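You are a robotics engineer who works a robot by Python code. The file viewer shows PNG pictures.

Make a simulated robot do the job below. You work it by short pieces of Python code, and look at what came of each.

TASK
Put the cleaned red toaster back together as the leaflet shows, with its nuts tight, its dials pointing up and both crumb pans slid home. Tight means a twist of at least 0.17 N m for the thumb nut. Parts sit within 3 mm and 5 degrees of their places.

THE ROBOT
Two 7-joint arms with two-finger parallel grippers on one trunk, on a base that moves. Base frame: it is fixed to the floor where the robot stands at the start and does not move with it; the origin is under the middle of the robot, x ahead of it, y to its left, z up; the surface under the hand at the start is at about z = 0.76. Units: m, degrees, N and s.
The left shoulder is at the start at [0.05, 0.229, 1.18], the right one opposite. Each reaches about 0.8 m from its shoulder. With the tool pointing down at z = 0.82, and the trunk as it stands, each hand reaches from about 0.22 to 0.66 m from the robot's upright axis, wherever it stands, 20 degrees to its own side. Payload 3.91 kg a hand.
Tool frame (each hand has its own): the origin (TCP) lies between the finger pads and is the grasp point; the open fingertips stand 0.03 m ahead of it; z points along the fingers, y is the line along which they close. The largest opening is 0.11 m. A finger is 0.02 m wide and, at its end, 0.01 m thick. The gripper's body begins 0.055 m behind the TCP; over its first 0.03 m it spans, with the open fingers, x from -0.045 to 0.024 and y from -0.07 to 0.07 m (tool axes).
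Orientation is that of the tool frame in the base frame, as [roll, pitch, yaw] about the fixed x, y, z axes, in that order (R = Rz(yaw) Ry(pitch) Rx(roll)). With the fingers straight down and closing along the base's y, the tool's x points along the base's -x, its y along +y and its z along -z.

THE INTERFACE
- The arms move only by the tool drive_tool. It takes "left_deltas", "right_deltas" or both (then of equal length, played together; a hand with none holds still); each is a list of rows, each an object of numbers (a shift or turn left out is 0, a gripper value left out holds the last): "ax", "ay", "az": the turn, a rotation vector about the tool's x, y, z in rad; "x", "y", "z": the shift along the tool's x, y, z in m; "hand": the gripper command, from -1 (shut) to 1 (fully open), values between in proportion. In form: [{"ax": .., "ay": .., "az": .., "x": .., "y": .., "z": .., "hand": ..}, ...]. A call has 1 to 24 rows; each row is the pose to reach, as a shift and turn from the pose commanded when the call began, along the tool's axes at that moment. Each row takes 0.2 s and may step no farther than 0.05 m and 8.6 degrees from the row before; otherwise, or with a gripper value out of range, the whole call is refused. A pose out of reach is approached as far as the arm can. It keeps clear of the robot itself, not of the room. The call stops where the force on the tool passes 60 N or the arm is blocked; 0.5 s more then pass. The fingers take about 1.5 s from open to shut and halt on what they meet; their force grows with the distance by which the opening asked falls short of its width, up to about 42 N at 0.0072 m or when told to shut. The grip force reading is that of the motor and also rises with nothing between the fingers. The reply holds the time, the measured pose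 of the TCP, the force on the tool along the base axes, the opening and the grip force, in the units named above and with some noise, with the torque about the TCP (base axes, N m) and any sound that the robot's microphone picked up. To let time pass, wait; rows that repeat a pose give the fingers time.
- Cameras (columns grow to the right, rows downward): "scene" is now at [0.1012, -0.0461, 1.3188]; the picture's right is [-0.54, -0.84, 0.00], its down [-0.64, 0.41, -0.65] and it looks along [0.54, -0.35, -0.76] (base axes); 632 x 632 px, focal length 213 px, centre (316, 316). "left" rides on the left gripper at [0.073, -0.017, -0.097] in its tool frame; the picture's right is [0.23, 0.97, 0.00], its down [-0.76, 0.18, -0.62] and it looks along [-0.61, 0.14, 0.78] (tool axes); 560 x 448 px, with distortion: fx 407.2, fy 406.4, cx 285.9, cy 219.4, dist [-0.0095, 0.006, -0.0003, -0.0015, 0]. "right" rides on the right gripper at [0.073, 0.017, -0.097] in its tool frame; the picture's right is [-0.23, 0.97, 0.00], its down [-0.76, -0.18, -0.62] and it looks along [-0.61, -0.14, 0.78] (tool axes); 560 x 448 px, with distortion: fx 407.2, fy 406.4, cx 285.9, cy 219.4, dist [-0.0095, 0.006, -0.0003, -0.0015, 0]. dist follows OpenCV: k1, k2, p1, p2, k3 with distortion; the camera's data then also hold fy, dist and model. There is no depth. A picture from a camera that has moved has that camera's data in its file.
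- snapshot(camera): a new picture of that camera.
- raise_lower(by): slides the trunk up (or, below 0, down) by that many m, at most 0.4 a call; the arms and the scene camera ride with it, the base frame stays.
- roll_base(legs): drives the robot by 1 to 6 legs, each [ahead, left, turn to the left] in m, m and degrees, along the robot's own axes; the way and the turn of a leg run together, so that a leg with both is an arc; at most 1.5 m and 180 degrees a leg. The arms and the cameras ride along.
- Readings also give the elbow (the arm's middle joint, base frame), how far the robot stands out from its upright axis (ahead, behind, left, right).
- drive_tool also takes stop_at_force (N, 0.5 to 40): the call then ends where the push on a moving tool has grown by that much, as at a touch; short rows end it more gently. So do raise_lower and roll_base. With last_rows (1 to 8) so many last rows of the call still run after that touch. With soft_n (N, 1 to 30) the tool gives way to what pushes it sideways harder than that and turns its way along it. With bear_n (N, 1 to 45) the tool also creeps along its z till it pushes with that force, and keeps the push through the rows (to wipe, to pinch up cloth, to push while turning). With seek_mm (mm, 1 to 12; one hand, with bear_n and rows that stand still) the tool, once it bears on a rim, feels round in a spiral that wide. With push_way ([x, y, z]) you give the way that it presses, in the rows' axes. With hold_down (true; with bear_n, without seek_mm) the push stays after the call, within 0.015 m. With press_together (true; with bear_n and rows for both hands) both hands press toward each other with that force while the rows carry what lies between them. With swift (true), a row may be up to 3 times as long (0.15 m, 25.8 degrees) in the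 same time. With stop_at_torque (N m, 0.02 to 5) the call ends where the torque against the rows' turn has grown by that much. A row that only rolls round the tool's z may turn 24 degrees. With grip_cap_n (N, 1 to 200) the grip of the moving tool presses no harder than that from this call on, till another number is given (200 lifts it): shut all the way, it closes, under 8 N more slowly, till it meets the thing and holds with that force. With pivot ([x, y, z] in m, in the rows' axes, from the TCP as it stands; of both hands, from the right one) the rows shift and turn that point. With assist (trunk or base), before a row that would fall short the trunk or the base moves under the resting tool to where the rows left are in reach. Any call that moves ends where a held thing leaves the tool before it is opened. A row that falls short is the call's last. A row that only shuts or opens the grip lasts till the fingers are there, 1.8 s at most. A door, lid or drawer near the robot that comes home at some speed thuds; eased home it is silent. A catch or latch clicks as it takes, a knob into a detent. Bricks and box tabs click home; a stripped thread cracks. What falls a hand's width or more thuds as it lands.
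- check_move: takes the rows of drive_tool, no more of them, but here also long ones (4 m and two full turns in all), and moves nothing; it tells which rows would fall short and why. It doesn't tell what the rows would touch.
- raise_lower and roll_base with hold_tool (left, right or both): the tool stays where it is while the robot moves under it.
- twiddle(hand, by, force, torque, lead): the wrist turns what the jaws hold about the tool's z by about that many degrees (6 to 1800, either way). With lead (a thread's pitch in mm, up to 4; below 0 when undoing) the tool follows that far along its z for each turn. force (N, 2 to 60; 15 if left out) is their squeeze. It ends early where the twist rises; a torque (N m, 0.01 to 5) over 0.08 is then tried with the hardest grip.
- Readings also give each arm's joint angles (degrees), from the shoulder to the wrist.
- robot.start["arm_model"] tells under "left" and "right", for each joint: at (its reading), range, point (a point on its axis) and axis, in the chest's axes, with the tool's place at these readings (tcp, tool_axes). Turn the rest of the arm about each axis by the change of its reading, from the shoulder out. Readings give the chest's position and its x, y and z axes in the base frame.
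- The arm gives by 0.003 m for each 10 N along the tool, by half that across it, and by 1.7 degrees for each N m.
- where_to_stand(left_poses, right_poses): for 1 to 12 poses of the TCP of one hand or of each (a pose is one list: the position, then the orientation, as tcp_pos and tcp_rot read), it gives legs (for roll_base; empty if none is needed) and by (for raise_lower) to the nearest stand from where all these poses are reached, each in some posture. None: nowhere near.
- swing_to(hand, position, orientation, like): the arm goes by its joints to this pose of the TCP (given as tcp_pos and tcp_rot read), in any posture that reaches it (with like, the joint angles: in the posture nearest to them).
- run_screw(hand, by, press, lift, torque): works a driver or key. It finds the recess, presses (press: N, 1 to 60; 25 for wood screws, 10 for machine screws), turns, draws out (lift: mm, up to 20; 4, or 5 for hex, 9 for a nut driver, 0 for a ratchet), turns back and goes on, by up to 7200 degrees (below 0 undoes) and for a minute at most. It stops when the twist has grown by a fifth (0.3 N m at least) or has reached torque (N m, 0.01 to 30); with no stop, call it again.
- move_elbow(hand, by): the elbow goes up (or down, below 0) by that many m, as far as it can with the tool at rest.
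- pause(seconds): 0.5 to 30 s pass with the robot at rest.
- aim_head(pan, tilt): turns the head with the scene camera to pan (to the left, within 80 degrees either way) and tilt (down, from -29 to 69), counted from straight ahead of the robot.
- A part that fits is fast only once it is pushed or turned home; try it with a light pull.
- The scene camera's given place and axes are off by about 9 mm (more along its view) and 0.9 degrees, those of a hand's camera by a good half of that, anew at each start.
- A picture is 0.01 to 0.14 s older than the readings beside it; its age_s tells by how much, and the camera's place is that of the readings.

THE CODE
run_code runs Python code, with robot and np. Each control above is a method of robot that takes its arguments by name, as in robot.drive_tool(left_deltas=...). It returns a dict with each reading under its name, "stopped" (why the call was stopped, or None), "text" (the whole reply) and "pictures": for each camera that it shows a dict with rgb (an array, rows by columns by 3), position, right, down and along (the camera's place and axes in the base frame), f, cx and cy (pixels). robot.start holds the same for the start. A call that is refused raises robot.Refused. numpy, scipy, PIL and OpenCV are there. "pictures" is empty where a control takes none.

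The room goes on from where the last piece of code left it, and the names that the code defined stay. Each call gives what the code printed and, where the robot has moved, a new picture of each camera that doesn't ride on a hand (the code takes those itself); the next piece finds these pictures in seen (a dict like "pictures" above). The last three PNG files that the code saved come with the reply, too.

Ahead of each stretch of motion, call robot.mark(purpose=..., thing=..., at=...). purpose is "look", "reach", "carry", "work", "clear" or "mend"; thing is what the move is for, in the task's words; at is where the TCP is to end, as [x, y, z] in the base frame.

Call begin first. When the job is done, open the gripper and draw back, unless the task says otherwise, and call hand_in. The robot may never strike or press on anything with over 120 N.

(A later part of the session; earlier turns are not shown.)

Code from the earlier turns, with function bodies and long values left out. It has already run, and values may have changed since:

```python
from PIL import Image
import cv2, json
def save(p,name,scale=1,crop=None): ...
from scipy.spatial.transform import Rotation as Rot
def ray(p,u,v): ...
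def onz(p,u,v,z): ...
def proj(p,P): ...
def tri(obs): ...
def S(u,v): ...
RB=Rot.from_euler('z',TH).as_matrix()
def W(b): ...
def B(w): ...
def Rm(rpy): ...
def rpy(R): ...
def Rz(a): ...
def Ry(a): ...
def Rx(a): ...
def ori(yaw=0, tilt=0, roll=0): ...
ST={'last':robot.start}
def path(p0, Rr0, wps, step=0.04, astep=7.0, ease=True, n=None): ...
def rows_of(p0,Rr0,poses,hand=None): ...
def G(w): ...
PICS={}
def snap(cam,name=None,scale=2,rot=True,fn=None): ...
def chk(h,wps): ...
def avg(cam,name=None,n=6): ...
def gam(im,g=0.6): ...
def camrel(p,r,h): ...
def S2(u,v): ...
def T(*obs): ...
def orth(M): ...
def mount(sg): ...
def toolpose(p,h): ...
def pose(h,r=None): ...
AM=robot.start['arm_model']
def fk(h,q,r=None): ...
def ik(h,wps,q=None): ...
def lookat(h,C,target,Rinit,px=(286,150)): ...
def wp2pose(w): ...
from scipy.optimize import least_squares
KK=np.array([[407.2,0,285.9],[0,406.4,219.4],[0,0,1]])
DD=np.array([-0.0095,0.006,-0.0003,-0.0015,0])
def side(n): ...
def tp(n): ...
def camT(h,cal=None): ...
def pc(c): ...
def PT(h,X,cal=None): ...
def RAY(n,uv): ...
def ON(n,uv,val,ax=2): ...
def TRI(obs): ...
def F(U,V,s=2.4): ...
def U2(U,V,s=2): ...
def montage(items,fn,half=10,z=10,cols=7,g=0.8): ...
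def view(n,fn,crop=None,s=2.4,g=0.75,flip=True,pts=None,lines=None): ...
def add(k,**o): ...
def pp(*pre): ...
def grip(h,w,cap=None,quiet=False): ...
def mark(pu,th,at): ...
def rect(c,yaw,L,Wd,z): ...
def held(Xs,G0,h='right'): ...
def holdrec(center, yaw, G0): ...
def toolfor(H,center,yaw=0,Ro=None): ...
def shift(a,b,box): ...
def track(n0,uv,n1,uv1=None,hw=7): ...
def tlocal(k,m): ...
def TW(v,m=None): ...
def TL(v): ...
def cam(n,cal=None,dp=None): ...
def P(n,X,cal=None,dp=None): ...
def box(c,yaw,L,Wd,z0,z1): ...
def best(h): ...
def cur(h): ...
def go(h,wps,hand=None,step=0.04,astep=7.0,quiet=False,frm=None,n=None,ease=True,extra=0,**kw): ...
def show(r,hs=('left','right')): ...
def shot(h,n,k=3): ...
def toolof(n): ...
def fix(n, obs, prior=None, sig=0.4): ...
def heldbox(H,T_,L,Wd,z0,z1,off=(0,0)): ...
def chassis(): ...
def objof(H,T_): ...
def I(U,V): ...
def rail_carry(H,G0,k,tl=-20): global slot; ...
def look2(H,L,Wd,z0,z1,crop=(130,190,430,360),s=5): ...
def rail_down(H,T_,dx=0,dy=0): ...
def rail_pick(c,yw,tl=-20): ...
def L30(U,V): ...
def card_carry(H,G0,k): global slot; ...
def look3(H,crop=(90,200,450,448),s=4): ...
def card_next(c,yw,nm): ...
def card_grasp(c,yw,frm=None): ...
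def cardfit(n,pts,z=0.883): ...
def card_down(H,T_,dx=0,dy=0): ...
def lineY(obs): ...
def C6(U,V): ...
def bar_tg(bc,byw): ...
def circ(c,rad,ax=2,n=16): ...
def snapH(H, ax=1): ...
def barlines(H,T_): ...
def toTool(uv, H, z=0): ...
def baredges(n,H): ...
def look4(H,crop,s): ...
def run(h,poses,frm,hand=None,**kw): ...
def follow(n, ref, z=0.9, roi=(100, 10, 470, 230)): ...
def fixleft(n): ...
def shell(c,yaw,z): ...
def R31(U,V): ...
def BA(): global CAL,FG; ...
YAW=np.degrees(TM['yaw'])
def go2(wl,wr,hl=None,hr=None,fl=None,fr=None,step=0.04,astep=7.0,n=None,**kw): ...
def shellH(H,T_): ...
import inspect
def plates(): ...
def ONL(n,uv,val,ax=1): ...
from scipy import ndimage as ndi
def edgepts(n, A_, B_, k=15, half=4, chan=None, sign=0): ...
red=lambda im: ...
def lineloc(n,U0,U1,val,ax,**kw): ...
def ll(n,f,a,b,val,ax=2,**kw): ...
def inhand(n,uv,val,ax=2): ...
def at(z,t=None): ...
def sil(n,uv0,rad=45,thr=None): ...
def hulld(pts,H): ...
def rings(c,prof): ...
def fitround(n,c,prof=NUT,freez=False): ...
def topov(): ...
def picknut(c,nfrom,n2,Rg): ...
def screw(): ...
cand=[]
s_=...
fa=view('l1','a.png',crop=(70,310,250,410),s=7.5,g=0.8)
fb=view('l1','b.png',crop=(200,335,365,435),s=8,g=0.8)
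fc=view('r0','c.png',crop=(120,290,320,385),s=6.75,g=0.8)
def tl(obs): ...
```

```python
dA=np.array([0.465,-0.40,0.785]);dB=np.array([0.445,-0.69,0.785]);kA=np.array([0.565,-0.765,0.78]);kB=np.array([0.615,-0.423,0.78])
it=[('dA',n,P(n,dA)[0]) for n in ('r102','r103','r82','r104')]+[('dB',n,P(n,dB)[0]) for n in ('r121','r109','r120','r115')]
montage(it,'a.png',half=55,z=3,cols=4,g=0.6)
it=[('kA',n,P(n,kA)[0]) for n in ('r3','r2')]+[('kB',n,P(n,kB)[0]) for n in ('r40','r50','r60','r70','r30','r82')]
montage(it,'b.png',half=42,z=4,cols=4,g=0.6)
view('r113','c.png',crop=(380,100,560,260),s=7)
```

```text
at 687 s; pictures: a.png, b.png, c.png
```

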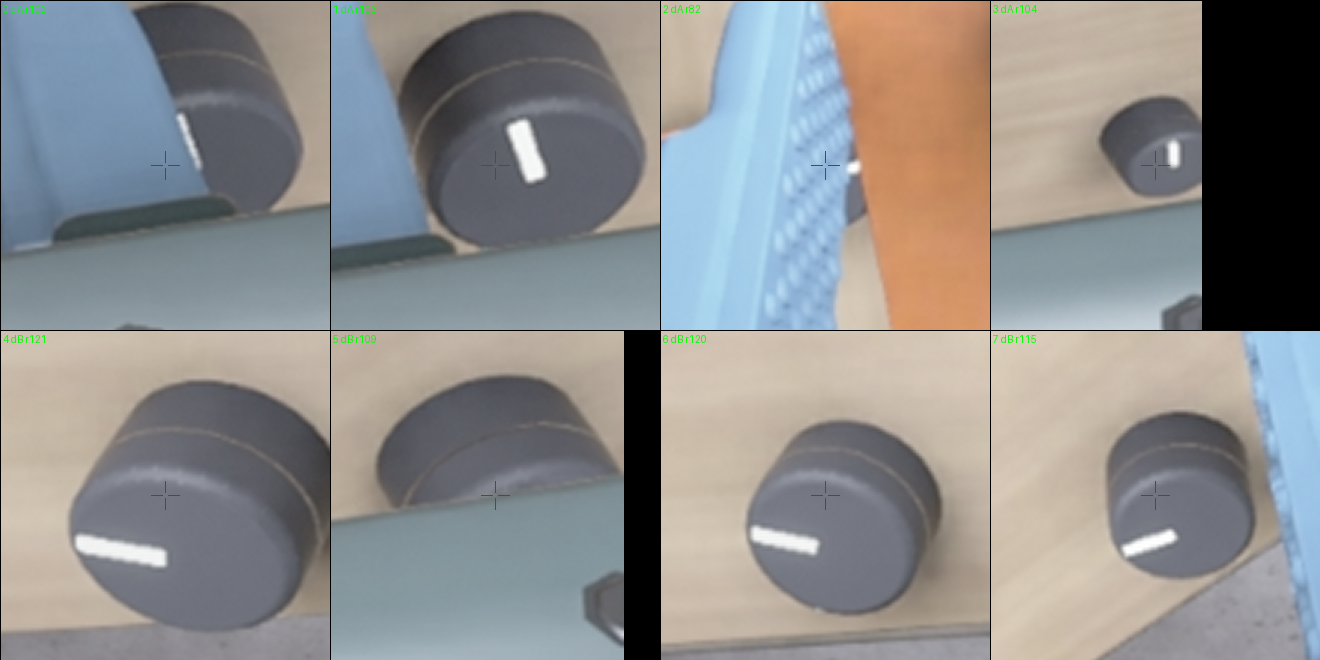

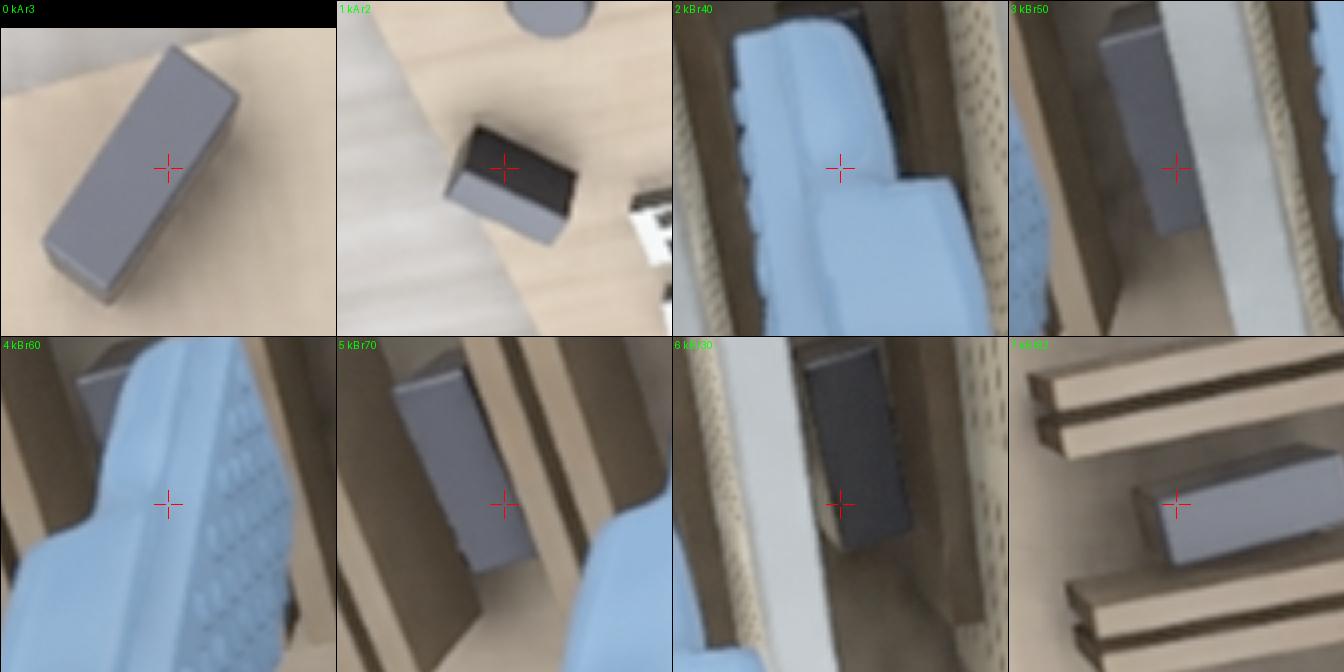

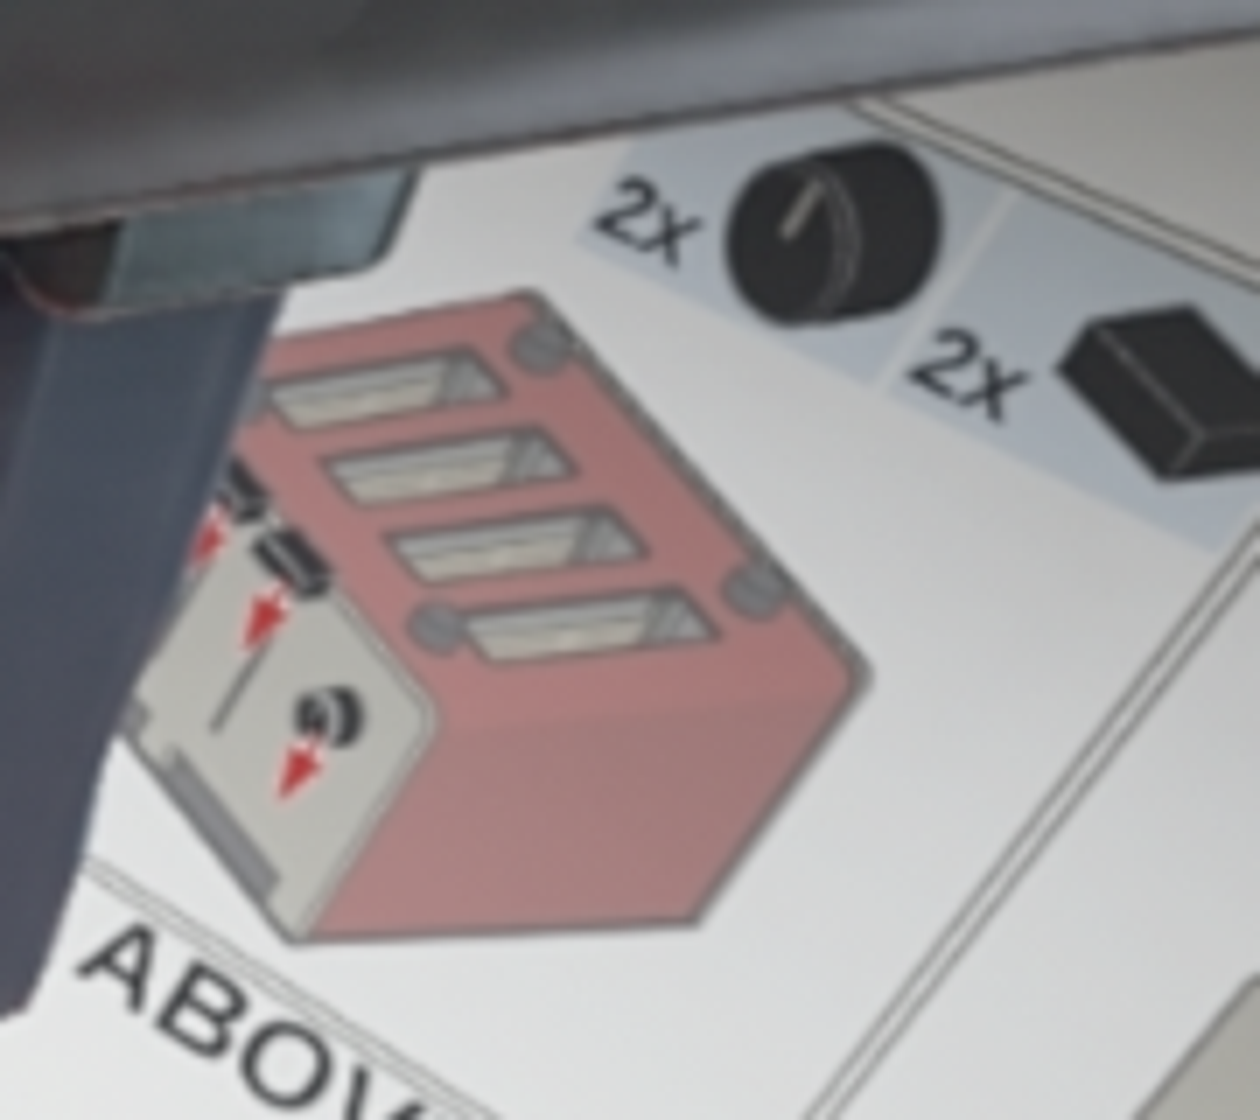

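```python
def whitemark(n,c,rad=45):
    uv=P(n,c)[0]; im=PICS[n]['rgb'].astype(float).min(2); yy,xx=np.mgrid[:448,:560]
    ring=P(n,circ(np.array(c),0.0155)); m=np.zeros((448,560),np.uint8); cv2.fillConvexPoly(m,np.round(ring).astype(np.int32),1)
    lo=np.median(im[m>0]); hi=im[m>0].max(); w=np.clip((im-lo)/(hi-lo),0,1)*(m>0); w[w<0.45]=0
    lab,k=ndi.label(w>0); i=np.argmax(ndi.sum(w,lab,range(1,k+1)))+1; w=w*(lab==i)
    pts=np.c_[xx[w>0]+.5,yy[w>0]+.5]; return pts,w[w>0]
def markdir(n,c):
    pts,w=whitemark(n,c); X=np.array([ON(n,u,c[2]) for u in pts]); m=np.average(X,0,w); C_=np.cov((X-m)[:,:2].T,aweights=w); e=np.linalg.eigh(C_)[1][:,1]
    if e@(m-c)[:2]<0: e=-e
    return np.round(np.degrees(np.arctan2(e[1],e[0])),1),np.round(np.degrees(np.arctan2(*(m-c)[1::-1])),1),m
cB=np.array([0.443,-0.693,0.792])
obs={}
for n in ('r108','r115','r120','r121','r3'):
    pts,w=whitemark(n,cB); obs[n]=np.average(pts,0,w)
print(TRI(obs))
S_={n:sil(n,P(n,cB-[0,0,0.011])[0],rad=55) for n in ('r108','r115','r120')}
def dprof(r_,h): return [(0,r_-0.0025),(0.0008,r_-0.0008),(0.0025,r_),(h,r_+0.0002)]
so=least_squares(lambda e:np.concatenate([hulld(S_[n],P(n,rings(e[:3],dprof(e[3],e[4])))) for n in S_]),[0.443,-0.693,0.792,0.016,0.022],loss='cauchy',f_scale=0.5,x_scale=0.001)
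print(so.x,np.median(np.abs(so.fun)))
cB=so.x[:3]; DIAL=dprof(*so.x[3:])
for n in ('r108','r115','r120','r121'): print(n,markdir(n,cB))
cA=np.array([0.465,-0.403,cB[2]])
for n in ('r0','r103','r31','r7'):
    c_,e=fitround(n,cA,DIAL); print(n,c_,e,markdir(n,c_))
view('r120','a.png',crop=(370,250,470,350),s=8,lines=[circ(cB-[0,0,dz],r_) for dz,r_ in DIAL])
```

```text
(array([ 0.4391, -0.683 ,  0.7887]), {'r108': array([0.3, 0.4]), 'r115': array([-0.1, -0.2]), 'r120': array([ 1.4, -0.7]), 'r121': array([-1.4,  0.2]), 'r3': array([0.4, 0.4])})
[ 0.4367 -0.6898  0.7884  0.0147  0.0193] 0.46448675541873286
r108 (np.float64(71.9), np.float64(70.4), array([ 0.4391, -0.683 ,  0.7884]))
r115 (np.float64(71.6), np.float64(74.4), array([ 0.4387, -0.6827,  0.7884]))
r120 (np.float64(72.8), np.float64(76.6), array([ 0.4385, -0.682 ,  0.7884]))
r121 (np.float64(72.8), np.float64(71.4), array([ 0.4389, -0.6833,  0.7884]))
r0 [ 0.4651 -0.4046  0.7884] 0.1 (np.float64(12.9), np.float64(13.5), array([ 0.4721, -0.4029,  0.7884]))
r103 [ 0.4634 -0.4049  0.7884] 0.35 (np.float64(12.7), np.float64(13.0), array([ 0.4701, -0.4034,  0.7884]))
r31 [ 0.4646 -0.4045  0.7884] 0.1 (np.float64(13.9), np.float64(12.3), array([ 0.4718, -0.4029,  0.7884]))
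r7 [ 0.4649 -0.4044  0.7884] 0.07 (np.float64(12.4), np.float64(12.5), array([ 0.4722, -0.4028,  0.7884]))
at 687 s; pictures: a.png
```

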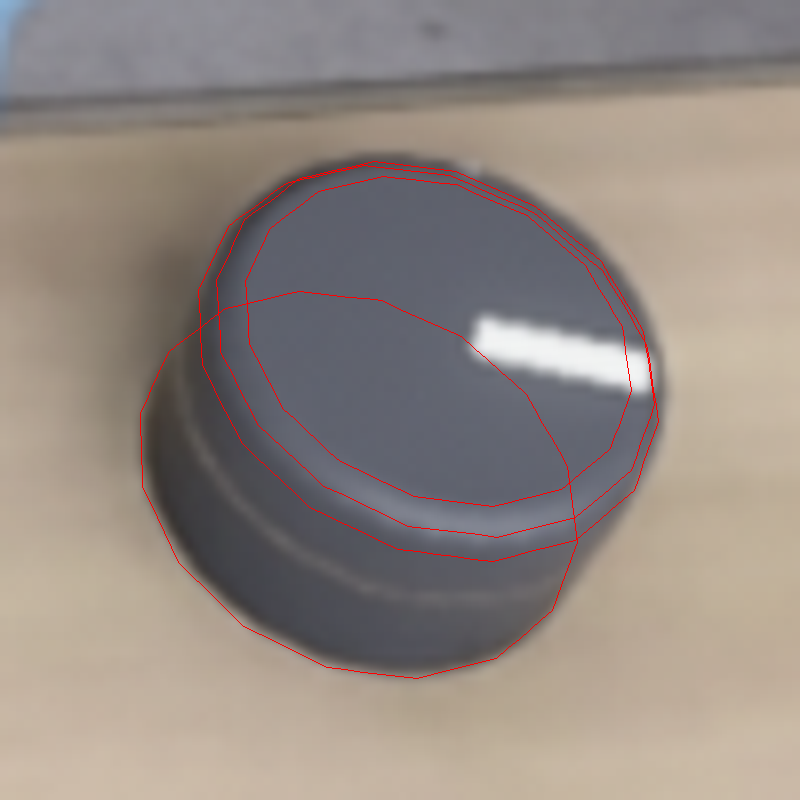

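```python
cA=np.array([0.4648,-0.4045,0.7887]); cB=np.array([0.4367,-0.6898,0.7887])
SH={'R':TW([-0.128,-0.088,0.837]),'L':TW([-0.128,0.088,0.837])}; TB={'R':TW([-0.128,-0.027,0.884]),'L':TW([-0.128,0.027,0.884])}
for th in (0,15,30):
    print('--- theta',th)
    for k,X in (('dial R',SH['R']),('dial L',SH['L']),('tab L',TB['L'])):
        Ri=ori(180+YAW,-90+th); zt=(RB.T@Ri)[:,2]; tcp=X+[-0.012,0,0]-0.023*zt
        wps=[(np.array([0.5,-0.35,1.0]),ori(170,0)),(np.array([0.465,-0.4045,0.81]),ori(192.8,th)),(np.array([0.43,-0.36,0.89]),ori(190,-30)),(tcp-[0.04,0,0],Ri),(tcp,Ri)]
        print(k,ik('right',wps[:2]),ik('right',wps[:4]),ik('right',wps),end=' '); chk('right',wps)
```

```text
--- theta 0
dial R [  67.   62.  -81.  118. -105.   85.   43.] [  40.   27. -110.  125. -240.  108.   93.] [  43.   28. -106.  122. -235.  103.   96.] right hand would fall short: row 3, 4, 5 (row 3: joint 4 at its end (1 is at the shoulder); short by 0.012 m and 4.0 degrees; another posture of the arm reaches the last pose; with assist the robot looks for a place from which the rows are in reach)
dial L [  67.   62.  -81.  118. -105.   85.   43.] [  49.  -11. -115.   97. -218.  119.   99.] [  52.   -9. -112.   94. -215.  113.  101.] right hand would fall short: row 3, 4, 5 (row 3: joint 4 at its end (1 is at the shoulder); short by 0.012 m and 4.0 degrees; another posture of the arm reaches the last pose; with assist the robot looks for a place from which the rows are in reach)
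tab L [  67.   62.  -81.  118. -105.   85.   43.] [  55.   -1. -114.  115. -219.  124.   93.] [  57.    2. -111.  112. -216.  117.   95.] right hand would fall short: row 3, 4, 5 (row 3: joint 4 at its end (1 is at the shoulder); short by 0.012 m and 4.0 degrees; another posture of the arm reaches the last pose; with assist the robot looks for a place from which the rows are in reach)
--- theta 15
dial R [ 69.  54. -82. 106. -95.  96.  39.] [  46.   26. -108.  133. -219.  112.   92.] [  49.   28. -103.  130. -213.  105.   94.] right hand would fall short: row 3, 4, 5 (row 3: joint 4 at its end (1 is at the shoulder); short by 0.01 m and 4.0 degrees; another posture of the arm reaches the last pose; with assist the robot looks for a place from which the rows are in reach)
dial L [ 69.  54. -82. 106. -95.  96.  39.] [  54.  -11. -110.  104. -199.  119.  100.] [  56.   -8. -107.  101. -197.  113.  100.] right hand would fall short: row 3, 4, 5 (row 3: joint 4 at its end (1 is at the shoulder); short by 0.01 m and 4.0 degrees; another posture of the arm reaches the last pose; with assist the robot looks for a place from which the rows are in reach)
tab L [ 69.  54. -82. 106. -95.  96.  39.] [  60.   -2. -107.  121. -198.  126.   97.] [  62.    2. -104.  118. -195.  118.   97.] right hand would fall short: row 3, 4, 5 (row 3: joint 4 at its end (1 is at the shoulder); short by 0.01 m and 4.0 degrees; another posture of the arm reaches the last pose; with assist the robot looks for a place from which the rows are in reach)
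--- theta 30
dial R [ 69.  47. -83.  94. -87. 107.  36.] [  52.   26. -101.  139. -194.  114.   94.] [  55.   28.  -97.  134. -189.  106.   94.] right hand would fall short: row 3, 4, 5 (row 3: joint 4 at its end (1 is at the shoulder); short by 0.008 m and 5.0 degrees; another posture of the arm reaches the last pose; with assist the robot looks for a place from which the rows are in reach)
dial L [ 69.  47. -83.  94. -87. 107.  36.] [  58.  -10. -102.  108. -180.  118.  102.] [  60.   -7. -100.  105. -178.  111.  100.] right hand would fall short: row 3, 4 (row 3: joint 4 at its end (1 is at the shoulder); short by 0.008 m and 5.0 degrees; another posture of the arm reaches the last pose; with assist the robot looks for a place from which the rows are in reach)
tab L [ 69.  47. -83.  94. -87. 107.  36.] [  64.   -1.  -99.  124. -175.  124.  101.] [  66.    3.  -96.  121. -174.  117.   99.] right hand would fall short: row 3, 4, 5 (row 3: joint 4 at its end (1 is at the shoulder); short by 0.008 m and 5.0 degrees; another posture of the arm reaches the last pose; with assist the robot looks for a place from which the rows are in reach)
at 687 s; pictures: scene
```

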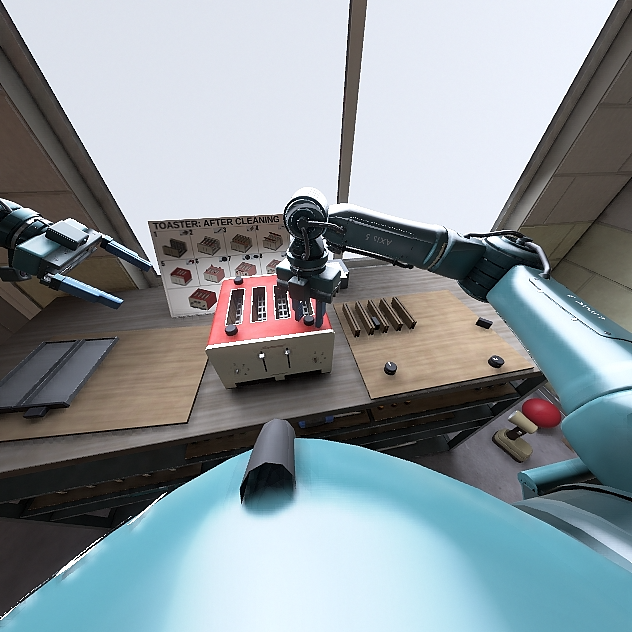

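```python
print(ST['last']['right_elbow'],fk('right',ST['last']['right_joint angles'])[2])
print(robot.start['arm_model']['left']['range'])
```

```text
[0.2087, -0.6039, 1.0821] [array([ 0.0003, -0.338 ,  1.0952]), array([-0.0238, -0.3977,  1.0952]), array([ 0.0414, -0.4638,  1.09  ]), array([ 0.2077, -0.6044,  1.082 ]), array([ 0.2813, -0.5427,  1.1022]), array([ 0.4038, -0.3857,  1.146 ]), array([ 0.4036, -0.3854,  1.091 ])]
[[-66.0, 170.0], [-23.0, 147.0], [-147.0, 147.0], [2.0, 144.0], [-164.0, 164.0], [-115.0, 115.0], [-172.0, 172.0]]
at 687 s; pictures: none, as the robot has not moved
```

```python
RNG=np.array(AM['right']['range'])
def standr(x,y,z,yaw=0):
    Rc=RB@Rz(yaw); c=W(np.array([x,y,z]))+Rc@[0.002,0,0]; return {'chest axes':Rc.T.tolist(),'chest position':c.tolist()}
def fkfast(h,q,C,c):
    m=AM[h]; R=np.eye(3); t=np.zeros(3); pts=[];axs=[]
    for i in range(7):
        a=AX[h][i]; p=PTa[h][i]; th=np.radians(q[i]-m['at'][i]); K=KK[h][i]; Q=np.eye(3)+np.sin(th)*K+(1-np.cos(th))*K@K
        pts.append(R@p+t); axs.append(R@a); t=t+R@(p-Q@p); R=R@Q
    return c+C@(R@np.array(m['tcp'])+t),C@R@np.array(m['tool_axes']).T,np.array(pts)@C.T+c,np.array(axs)@C.T
AX={h:[np.array(a)/np.linalg.norm(a) for a in AM[h]['axis']] for h in('left','right')}; PTa={h:[np.array(a) for a in AM[h]['point']] for h in AX}
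KK={h:[np.array([[0,-a[2],a[1]],[a[2],0,-a[0]],[-a[1],a[0],0]]) for a in AX[h]] for h in AX}
def solve(h,p,R,q,st,q3=None,it=60):
    C=np.array(st['chest axes']).T;c=np.array(st['chest position']); q=np.array(q,float); p=W(p)
    if q3 is not None: q[2]=q3
    for k in range(it):
        pp,RR,pts,axs=fkfast(h,q,C,c); e=np.r_[p-pp,0.3*Rot.from_matrix(R@RR.T).as_rotvec()]
        if np.linalg.norm(e)<1e-5: break
        J=np.r_[np.cross(axs,pp-pts).T,0.3*axs.T]
        if q3 is not None: J[:,2]=0
        dq=np.degrees(J.T@np.linalg.solve(J@J.T+1e-5*np.eye(6),e)); q+=dq*min(1,25/np.abs(dq).max())
    return q,np.linalg.norm(e),B(pts[3])
def wrap(a): return (a+180)%360-180
def scan(h,p,R,st,flip=None):
    out=[]
    for q3 in (-120,-90,-60,-30,0):
        q,e,el=solve(h,p,R,[40,30,q3,100,-60,-60,0],st,q3)
        if e>1e-3: continue
        q=wrap(q)
        if q[5]>0: q=wrap(q+[0,0,0,0,180,0,180]); q[5]*=-1
        if flip is False: q=wrap(q+[0,0,0,0,180,0,180]); q[5]*=-1
        out.append((np.round(q).astype(int).tolist(),int(np.min(np.r_[q-RNG[:,0],RNG[:,1]-q])),np.round(el,2).tolist()))
    return out
Rh=ori(180+YAW,-90)
for stand in ((0.075,-0.146,1.095),(0.075,-0.146,1.0),(0.02,-0.146,1.05),(0.02,-0.05,1.05)):
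    st=standr(*stand); print('== stand',stand)
    for k,X in (('dial R',SH['R']),('dial L',SH['L']),('tab L',TB['L'])):
        print(k)
        for o in scan('right',X-[0.06,0,0],Rh,st): print('   ',o)
```

```text
== stand (0.075, -0.146, 1.095)
dial R
    ([53, 23, -120, 124, -49, -115, -78], 0, [0.35, -0.48, 0.91])
    ([23, 30, -90, 124, -67, -90, -93], 20, [0.23, -0.51, 0.84])
    ([-8, 23, -60, 124, -80, -63, -101], 20, [0.1, -0.48, 0.8])
    ([-38, -8, -30, 124, -107, -19, -97], 14, [-0.05, -0.32, 0.84])
dial L
    ([57, -13, -120, 96, -26, -120, -73], -5, [0.37, -0.29, 0.93])
    ([22, -4, -90, 96, -68, -93, -99], 19, [0.24, -0.34, 0.81])
    ([-13, -13, -60, 96, -101, -56, -102], 9, [0.07, -0.29, 0.8])
    ([-64, -58, -30, 96, 130, -36, -16], -35, [-0.0, -0.11, 1.01])
tab L
    ([66, -5, -120, 114, -24, -128, -74], -12, [0.4, -0.33, 0.96])
    ([27, 6, -90, 114, -64, -97, -106], 17, [0.27, -0.39, 0.82])
    ([-13, -5, -60, 114, -89, -56, -116], 18, [0.07, -0.33, 0.79])
== stand (0.075, -0.146, 1.0)
dial R
    ([70, 18, -120, 138, -34, -127, -81], -12, [0.41, -0.45, 0.89])
    ([33, 27, -90, 138, -58, -101, -108], 5, [0.28, -0.5, 0.76])
    ([-3, 18, -60, 138, -69, -68, -124], 5, [0.12, -0.45, 0.7])
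dial L
    ([86, -22, -120, 108, 9, -128, -57], -13, [0.41, -0.24, 0.97])
    ([33, -7, -90, 108, -60, -103, -112], 12, [0.29, -0.32, 0.74])
    ([-21, -22, -60, 108, -99, -48, -122], 0, [0.04, -0.24, 0.73])
tab L
    ([105, -18, -120, 125, 28, -129, -41], -13, [0.41, -0.26, 1.06])
    ([42, 0, -90, 125, -53, -112, -117], 3, [0.34, -0.36, 0.77])
    ([-20, -18, -60, 125, -85, -49, -140], 4, [0.04, -0.26, 0.72])
== stand (0.02, -0.146, 1.05)
dial R
    ([68, 23, -120, 126, -33, -113, -73], 2, [0.34, -0.48, 0.93])
    ([37, 30, -90, 126, -53, -93, -95], 18, [0.24, -0.51, 0.83])
    ([6, 23, -60, 126, -64, -67, -110], 18, [0.11, -0.48, 0.76])
    ([-25, -10, -30, 126, -68, -24, -136], 12, [-0.04, -0.31, 0.77])
dial L
    ([74, -14, -120, 98, -9, -117, -65], -1, [0.35, -0.28, 0.96])
    ([37, -4, -90, 98, -54, -96, -99], 18, [0.26, -0.33, 0.8])
    ([0, -14, -60, 98, -85, -59, -113], 9, [0.08, -0.28, 0.75])
tab L
    ([85, -5, -120, 115, -3, -122, -62], -6, [0.38, -0.33, 1.01])
    ([44, 6, -90, 115, -47, -102, -104], 12, [0.29, -0.39, 0.83])
    ([4, -5, -60, 115, -72, -64, -125], 17, [0.1, -0.33, 0.74])
== stand (0.02, -0.05, 1.05)
dial R
    ([65, 46, -120, 134, -45, -99, -71], 10, [0.27, -0.49, 0.95])
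    ([37, 51, -90, 134, -53, -85, -84], 10, [0.2, -0.51, 0.88])
    ([9, 46, -60, 134, -58, -69, -96], 10, [0.12, -0.49, 0.83])
    ([-17, 24, -30, 134, -59, -42, -115], 10, [0.01, -0.4, 0.77])
    ([-32, -35, 0, 134, 48, -25, 105], -11, [-0.05, -0.1, 0.82])
dial L
    ([71, 5, -120, 115, -22, -118, -69], -3, [0.36, -0.29, 0.94])
    ([37, 14, -90, 115, -54, -96, -99], 19, [0.26, -0.33, 0.81])
    ([3, 5, -60, 115, -73, -63, -115], 27, [0.1, -0.29, 0.74])
    ([-40, -39, -30, 115, -167, -4, -61], -16, [-0.07, -0.07, 0.86])
tab L
    ([79, 16, -120, 130, -21, -119, -71], -4, [0.37, -0.35, 0.98])
    ([44, 25, -90, 130, -47, -99, -101], 13, [0.27, -0.39, 0.84])
    ([9, 16, -60, 130, -60, -71, -121], 13, [0.13, -0.35, 0.75])
    ([-36, -32, -30, 130, -34, -13, 171], -9, [-0.06, -0.11, 0.83])
at 687 s; pictures: none, as the robot has not moved
```

```python
def mz(n,X,U,V,half,z): return P(n,X)[0]+np.array([U,V])/z-half
a3=[mz('r3',kA,*u,42,4) for u in((172,45),(238,97),(106,290),(43,240))]
a2=[mz('r2',kA,*u,42,4) for u in((570-336,218),(552-336,245),(446-336,196),(463-336,169))]
for z in (0.787,0.789,0.791): print(z,[np.round(ON('r3',u,z)[:2],4).tolist() for u in a3],[np.round(ON('r2',u,z)[:2],4).tolist() for u in a2])
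print('base r2',[np.round(ON('r2',mz('r2',kA,*u,42,4),0.769),4) for u in((478-336,124),(578-336,175))])
b82=[mz('r82',kB,*u,42,4) for u in((1156-1008,498-336),(1174-1008,566-336),(1338-1008,452-336))]
b70=[mz('r70',kB,*u,42,4) for u in((395-336,390-336),(462-336,368-336),(472-336,574-336),(535-336,555-336))]
for z in (0.787,0.789,0.791): print(z,[np.round(ON('r82',u,z)[:2],4).tolist() for u in b82],[np.round(ON('r70',u,z)[:2],4).tolist() for u in b70])
for k,X in (('dial R',SH['R']),('dial L',SH['L']),('tab L',TB['L'])):
    for d in (0.06,0.08):
        print(k,d,end=' '); chk('right',[(X-[d,0,0],Rh)])
view('r82','a.png')
```

```text
Traceback (most recent call last):
  File "code111", line 4, in <module>
    for z in (0.787,0.789,0.791): print(z,[np.round(ON('r3',u,z)[:2],4).tolist() for u in a3],[np.round(ON('r2',u,z)[:2],4).tolist() for u in a2])
                                                    ~~^^^^^^^^^^
  File "code13", line 27, in ON
    o,d=RAY(n,uv); return o+d*(val-o[ax])/d[ax]
        ~~~^^^^^^
  File "code13", line 25, in RAY
    o,C=cam(n); x,y=cv2.undistortPoints(np.array([[uv]],float),KK,DD)[0,0]; d=C@[x,y,1]; return o,d/np.linalg.norm(d)
                    ~~~~~~~~~~~~~~~~~~~^^^^^^^^^^^^^^^^^^^^^^^^^^^^^^
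cv2.error: OpenCV(4.12.0) :-1: error: (-5:Bad argument) in function 'undistortPoints'
> Overload resolution failed:
>  - cameraMatrix is not a numpy array, neither a scalar
>  - Expected Ptr<cv::UMat> for argument 'cameraMatrix'
at 687 s; pictures: none, as the robot has not moved
```

```python
KX=KK
src=inspect.getsource(fkfast).replace('KK[h]','KX[h]'); exec(src)
import types
used=set()
for k,v in list(globals().items()):
    if isinstance(v,types.FunctionType):
        def names(co):
            s=set(co.co_names)
            for c_ in co.co_consts:
                if isinstance(c_,types.CodeType): s|=names(c_)
            return s
        used|={n for n in names(v.__code__) if n in globals() and not isinstance(globals()[n],(types.FunctionType,types.ModuleType,type))}
print(sorted(used))
print({k:PICS['r120'][k] for k in PICS['r120'] if k in('f','fy','cx','cy','dist')},DD)
```

```text
['AM', 'AX', 'CAL', 'DD', 'DP', 'FG', 'FING', 'KK', 'KX', 'LOG', 'MNT', 'NI', 'OBS', 'PICS', 'PRI', 'PTS', 'PTa', 'R0', 'RB', 'RNG', 'ST', 'TM', 'TN', 'TP', 'VW', 'YAW', 'a_', 'c_', 'items', 'robot', 'slot', 't_', 'tgt', 'x']
{'f': 407.2, 'cx': 285.9, 'cy': 219.4, 'fy': 406.4, 'dist': array([-0.0095,  0.006 , -0.0003, -0.0015,  0.    ])} [-0.0095  0.006  -0.0003 -0.0015  0.    ]
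at 687 s; pictures: none, as the robot has not moved
```

```python
KK=np.array([[407.2,0,285.9],[0,406.4,219.4],[0,0,1.]])
print(ON('r120',P('r120',cB)[0],cB[2]),cB)
for z in (0.787,0.789,0.791): print(z,[np.round(ON('r3',u,z)[:2],4).tolist() for u in a3],[np.round(ON('r2',u,z)[:2],4).tolist() for u in a2])
print('base r2',[np.round(ON('r2',mz('r2',kA,*u,42,4),0.769),4) for u in((478-336,124),(578-336,175))])
b82=[mz('r82',kB,*u,42,4) for u in((1156-1008,498-336),(1174-1008,566-336),(1338-1008,452-336))]
b70=[mz('r70',kB,*u,42,4) for u in((395-336,390-336),(462-336,368-336),(472-336,574-336),(535-336,555-336))]
for z in (0.787,0.789,0.791): print(z,[np.round(ON('r82',u,z)[:2],4).tolist() for u in b82],[np.round(ON('r70',u,z)[:2],4).tolist() for u in b70])
for k,X in (('dial R',SH['R']),('dial L',SH['L']),('tab L',TB['L'])):
    for d in (0.06,0.08):
        print(k,d,end=' '); chk('right',[(X-[d,0,0],Rh)])
view('r82','a.png')
```

```text
[ 0.4367 -0.6898  0.7887] [ 0.4367 -0.6898  0.7887]
0.787 [[0.5615, -0.7816], [0.5526, -0.7718], [0.5786, -0.7476], [0.5873, -0.7574]] [[0.5829, -0.7492], [0.5922, -0.7583], [0.5663, -0.7827], [0.5575, -0.7739]]
0.789 [[0.5616, -0.7812], [0.5528, -0.7714], [0.5786, -0.7473], [0.5873, -0.7571]] [[0.5813, -0.7484], [0.5905, -0.7574], [0.5648, -0.7817], [0.5561, -0.7729]]
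0.791 [[0.5617, -0.7807], [0.553, -0.771], [0.5786, -0.7471], [0.5872, -0.7569]] [[0.5797, -0.7476], [0.5889, -0.7565], [0.5633, -0.7807], [0.5546, -0.7719]]
base r2 [array([ 0.555 , -0.7715,  0.769 ]), array([ 0.5809, -0.7484,  0.769 ])]
0.787 [[0.6098, -0.4199], [0.6114, -0.4341], [0.645, -0.4173]] [[0.6411, -0.4138], [0.6428, -0.427], [0.605, -0.4159], [0.6066, -0.4287]]
0.789 [[0.6094, -0.4196], [0.6109, -0.4337], [0.6444, -0.417]] [[0.6416, -0.4149], [0.6432, -0.4279], [0.6057, -0.4169], [0.6073, -0.4296]]
0.791 [[0.609, -0.4193], [0.6105, -0.4333], [0.6438, -0.4166]] [[0.642, -0.4159], [0.6437, -0.4288], [0.6064, -0.4179], [0.608, -0.4305]]
dial R 0.06 right hand would fall short: row 1 (row 1: joint 3, 6, 7 at its end (1 is at the shoulder); short by 0.022 m and 14.0 degrees; another posture of the arm reaches the last pose; with assist the robot looks for a place from which the rows are in reach)
dial R 0.08 right hand would fall short: row 1 (row 1: joint 6, 7 at its end (1 is at the shoulder); short by 0.03 m and 17.0 degrees; no clear posture reaches the last pose from here; it does with the base -0.071 m ahead and 0.071 to the left; it does with the tool turned by [4.0, 10.0, -11.0] degrees about the base axes; with assist the robot looks for a place from which the rows are in reach)
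dial L 0.06 right hand would fall short: row 1 (row 1: joint 2, 6 at its end (1 is at the shoulder); short by 0.037 m and 16.0 degrees; another posture of the arm reaches the last pose; with assist the robot looks for a place from which the rows are in reach)
dial L 0.08 right hand would fall short: row 1 (row 1: joint 2, 6 at its end (1 is at the shoulder); short by 0.047 m and 19.0 degrees; no clear posture reaches the last pose from here; it does with the base -0.071 m ahead and 0.071 to the left; it does with the tool turned by [5.0, 14.0, 0.0] degrees about the base axes; with assist the robot looks for a place from which the rows are in reach)
tab L 0.06 right hand would fall short: row 1 (row 1: joint 2, 6 at its end (1 is at the shoulder); short by 0.02 m and 12.0 degrees; another posture of the arm reaches the last pose; with assist the robot looks for a place from which the rows are in reach)
tab L 0.08 right hand would fall short: row 1 (row 1: the arm would meet the robot's body; short by 0.031 m and 17.0 degrees; no clear posture reaches the last pose from here; it does with the base -0.071 m ahead and 0.071 to the left; it does with the tool turned by [0.0, 0.0, 15.0] degrees about the base axes; with assist the robot looks for a place from which the rows are in reach)
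at 687 s; pictures: scene, a.png
```

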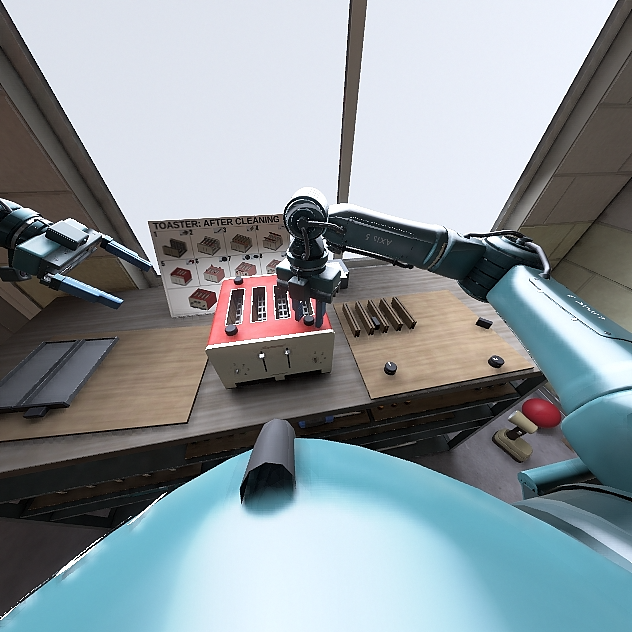

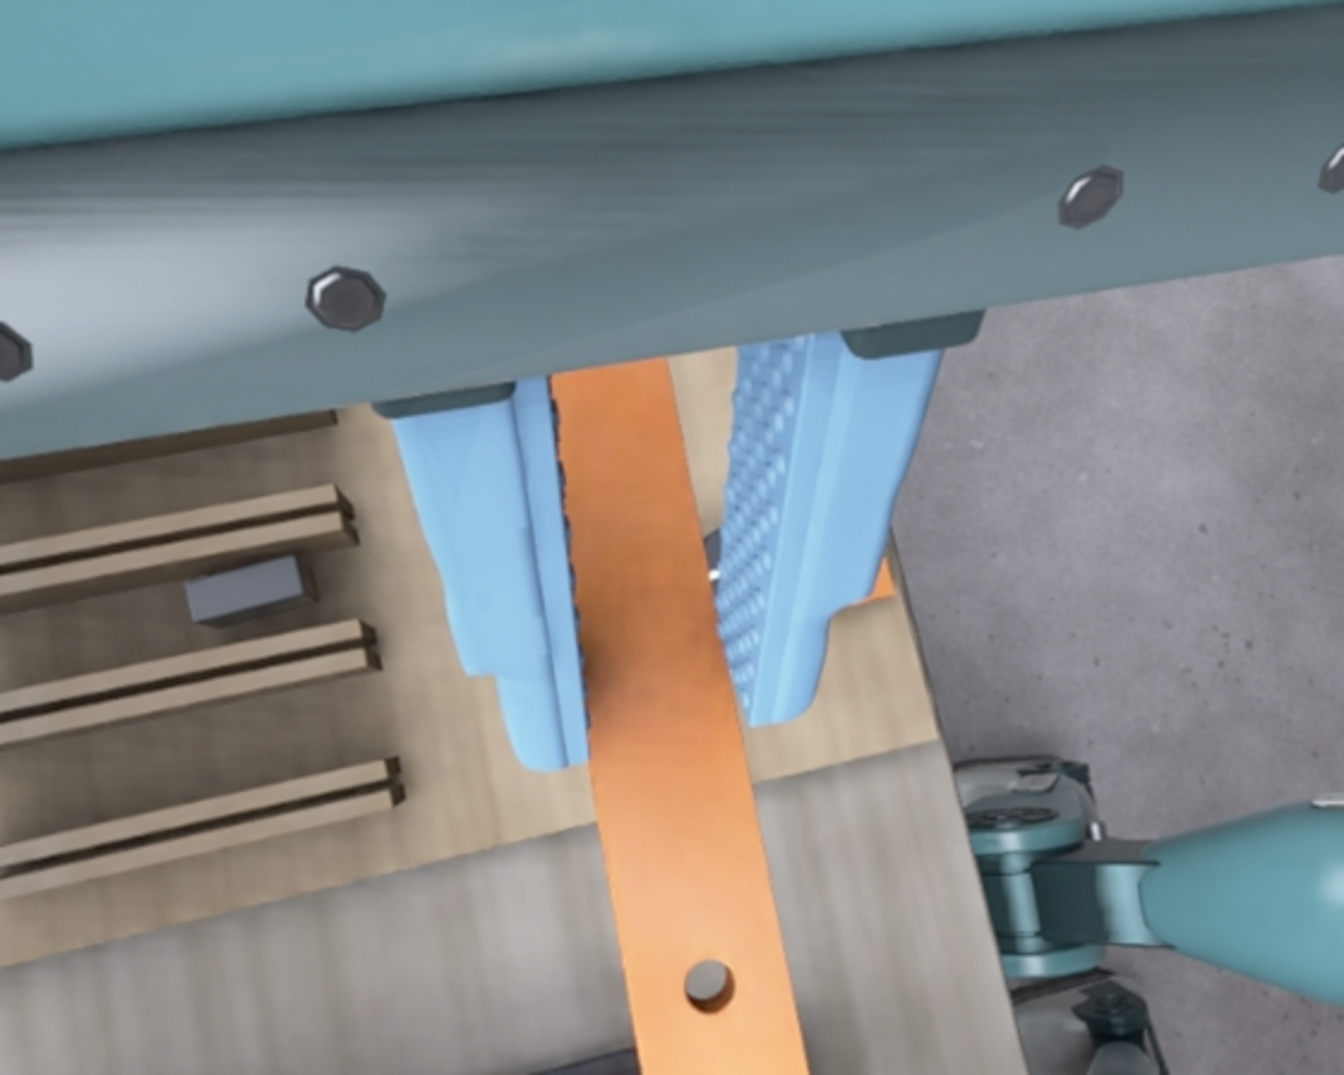

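```python
p,R=cur('right'); Rg=ori(252.3,0)
mark('reach','dial',cB+[0,0,0.016])
wps=[(p+[0,0,0.03],R),(p+[-0.005,-0.07,0.045],ori(158,0)),(np.array([0.47,-0.50,0.97]),ori(205,0)),(cB+[0.005,0.04,0.115],ori(245,0)),(cB+[0,0,0.08],Rg)]
print(ik('right',wps))
r=go('right',wps,hand=G(0.046),astep=7.5)
shot('right','r125')
c,_=fitround('r125',cB,DIAL); print(c,_,markdir('r125',c))
view('r125','a.png',lines=[circ(c-[0,0,dz],r_) for dz,r_ in DIAL])
```

```text
[ 69.  92. -76.  95. -90.  83. -69.]
right B [ 0.4365 -0.6913  0.8679] rot [  -0.33    0.21 -107.94] F [ 0.2 -0.3 -0.7] M [-0.    0.01  0.01] w 0.046 gf 0.0 q [73, 92, -80, 95, -90, 83, -69]
[ 0.4366 -0.6909  0.7887] 0.19 (np.float64(72.5), np.float64(71.5), array([ 0.4389, -0.6838,  0.7887]))
at 691 s; pictures: scene, a.png
```

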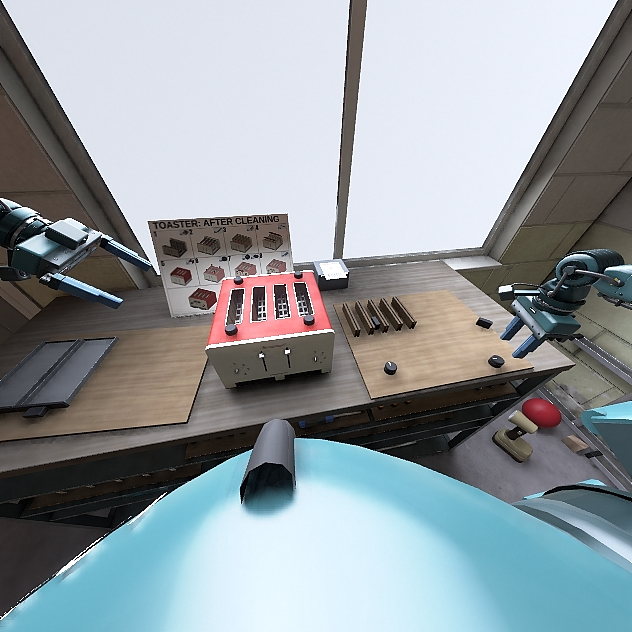

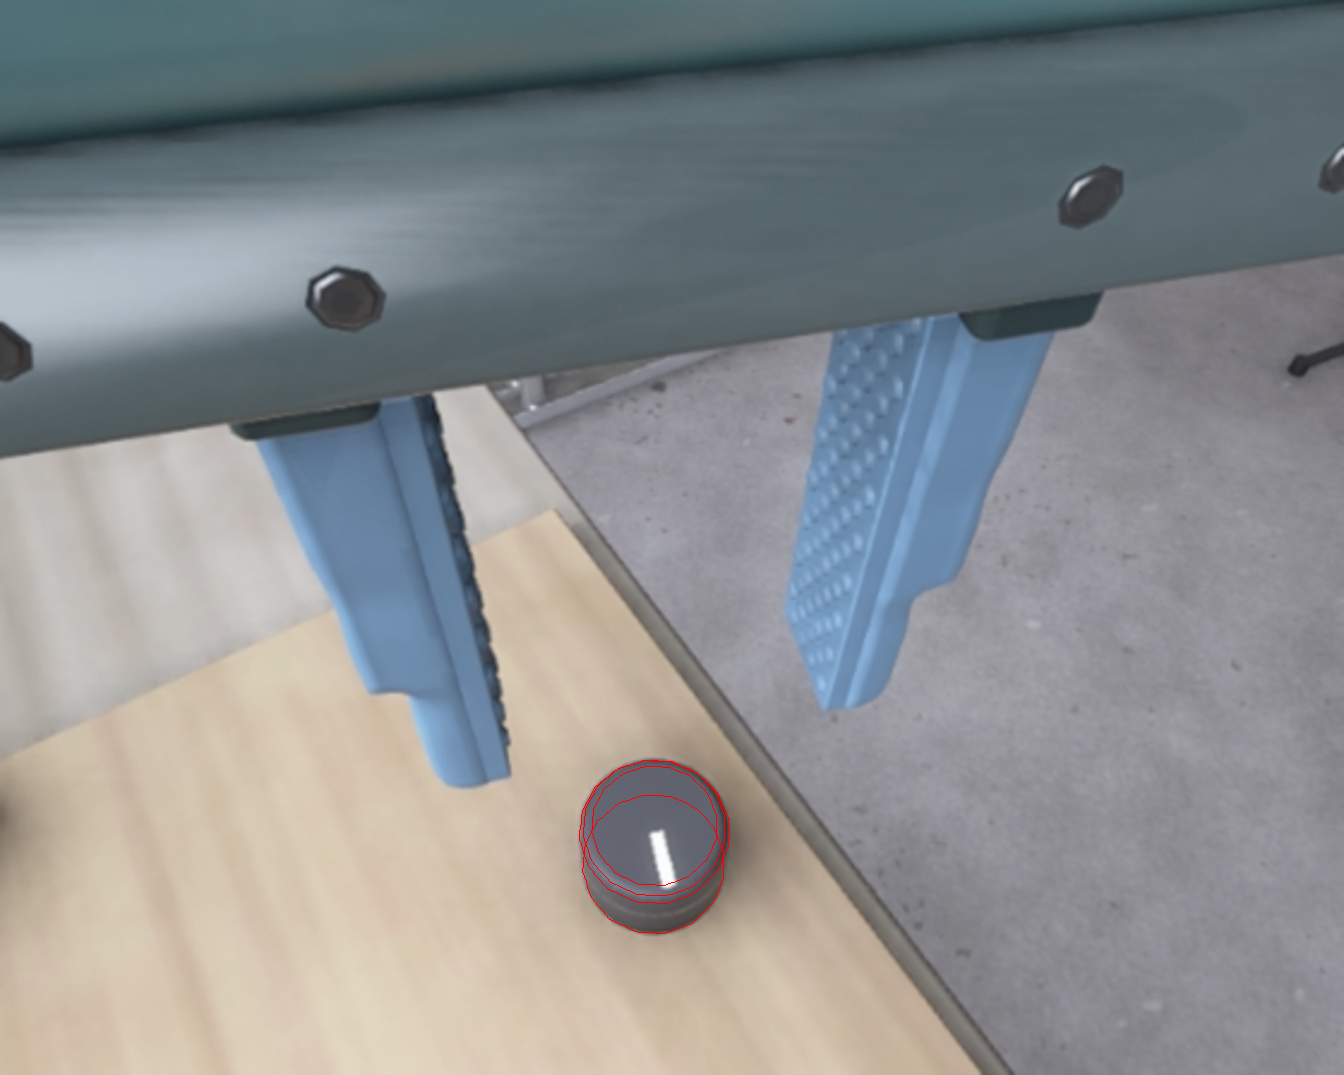

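```python
def pickdial(c,nfrom,n2,n3,Rg):
    T0=toolof(nfrom)
    r=run('right',[(np.array([c[0],c[1],z]),Rg) for z in (0.85,0.825,0.81,0.8045)],T0)
    shot('right',n2); T0=toolof(n2); c2,e=fitround(n2,c,DIAL); d=(RB.T@T0[1]).T@(c2-T0[0]); print(c2,e,d,'free z',fitround(n2,c,DIAL,True),markdir(n2,c2))
    assert np.abs(d[:2]).max()<0.004
    dz=float(np.clip(d[2]-0.016,-0.002,0.002))
    r=robot.drive_tool(right_deltas=[dict(x=float(d[0]),y=float(d[1]),z=dz,hand=G(0.036)),dict(x=float(d[0]),y=float(d[1]),z=dz,hand=-1)]); ST['last']=r; show(r,('right',))
    assert 0.026<r['right_grip_width']<0.032
    shot('right',n3); T0=toolof(n3); c3,e=fitround(n3,c2,DIAL); print(c3,e,(RB.T@T0[1]).T@(c3-T0[0]),markdir(n3,c3))
    view(n3,'b.png',crop=(190,200,370,360),s=6,g=0.6,lines=[circ(c3-[0,0,dz],r_) for dz,r_ in DIAL])
    return c3,T0
c3,T_=pickdial(c,'r125','r126','r127',Rg)
```

```text
right B [ 0.438  -0.6905  0.8046] rot [   0.25   -0.41 -107.49] F [-0.4  0.3  0.5] M [-0.03 -0.    0.  ] w 0.046 gf 0.0 q [67, 90, -85, 93, -91, 72, -69]
[ 0.4378 -0.6908  0.7887] 0.26 [-0.0002 -0.0002  0.0159] free z (array([ 0.4376, -0.6911,  0.7881]), np.float64(0.22)) (np.float64(72.1), np.float64(71.8), array([ 0.4401, -0.6838,  0.7887]))
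right B [ 0.4369 -0.69    0.8046] rot [   0.32   -0.27 -107.43] F [-1.4 -0.  -0.1] M [-0.03 -0.01  0.02] w 0.029 gf 42.3 q [67, 90, -85, 93, -92, 72, -69]
[ 0.4369 -0.6908  0.7887] 0.22 [-0.0007  0.0002  0.0159] (np.float64(72.1), np.float64(71.9), array([ 0.4392, -0.6838,  0.7887]))
at 693 s; pictures: scene, b.png
```

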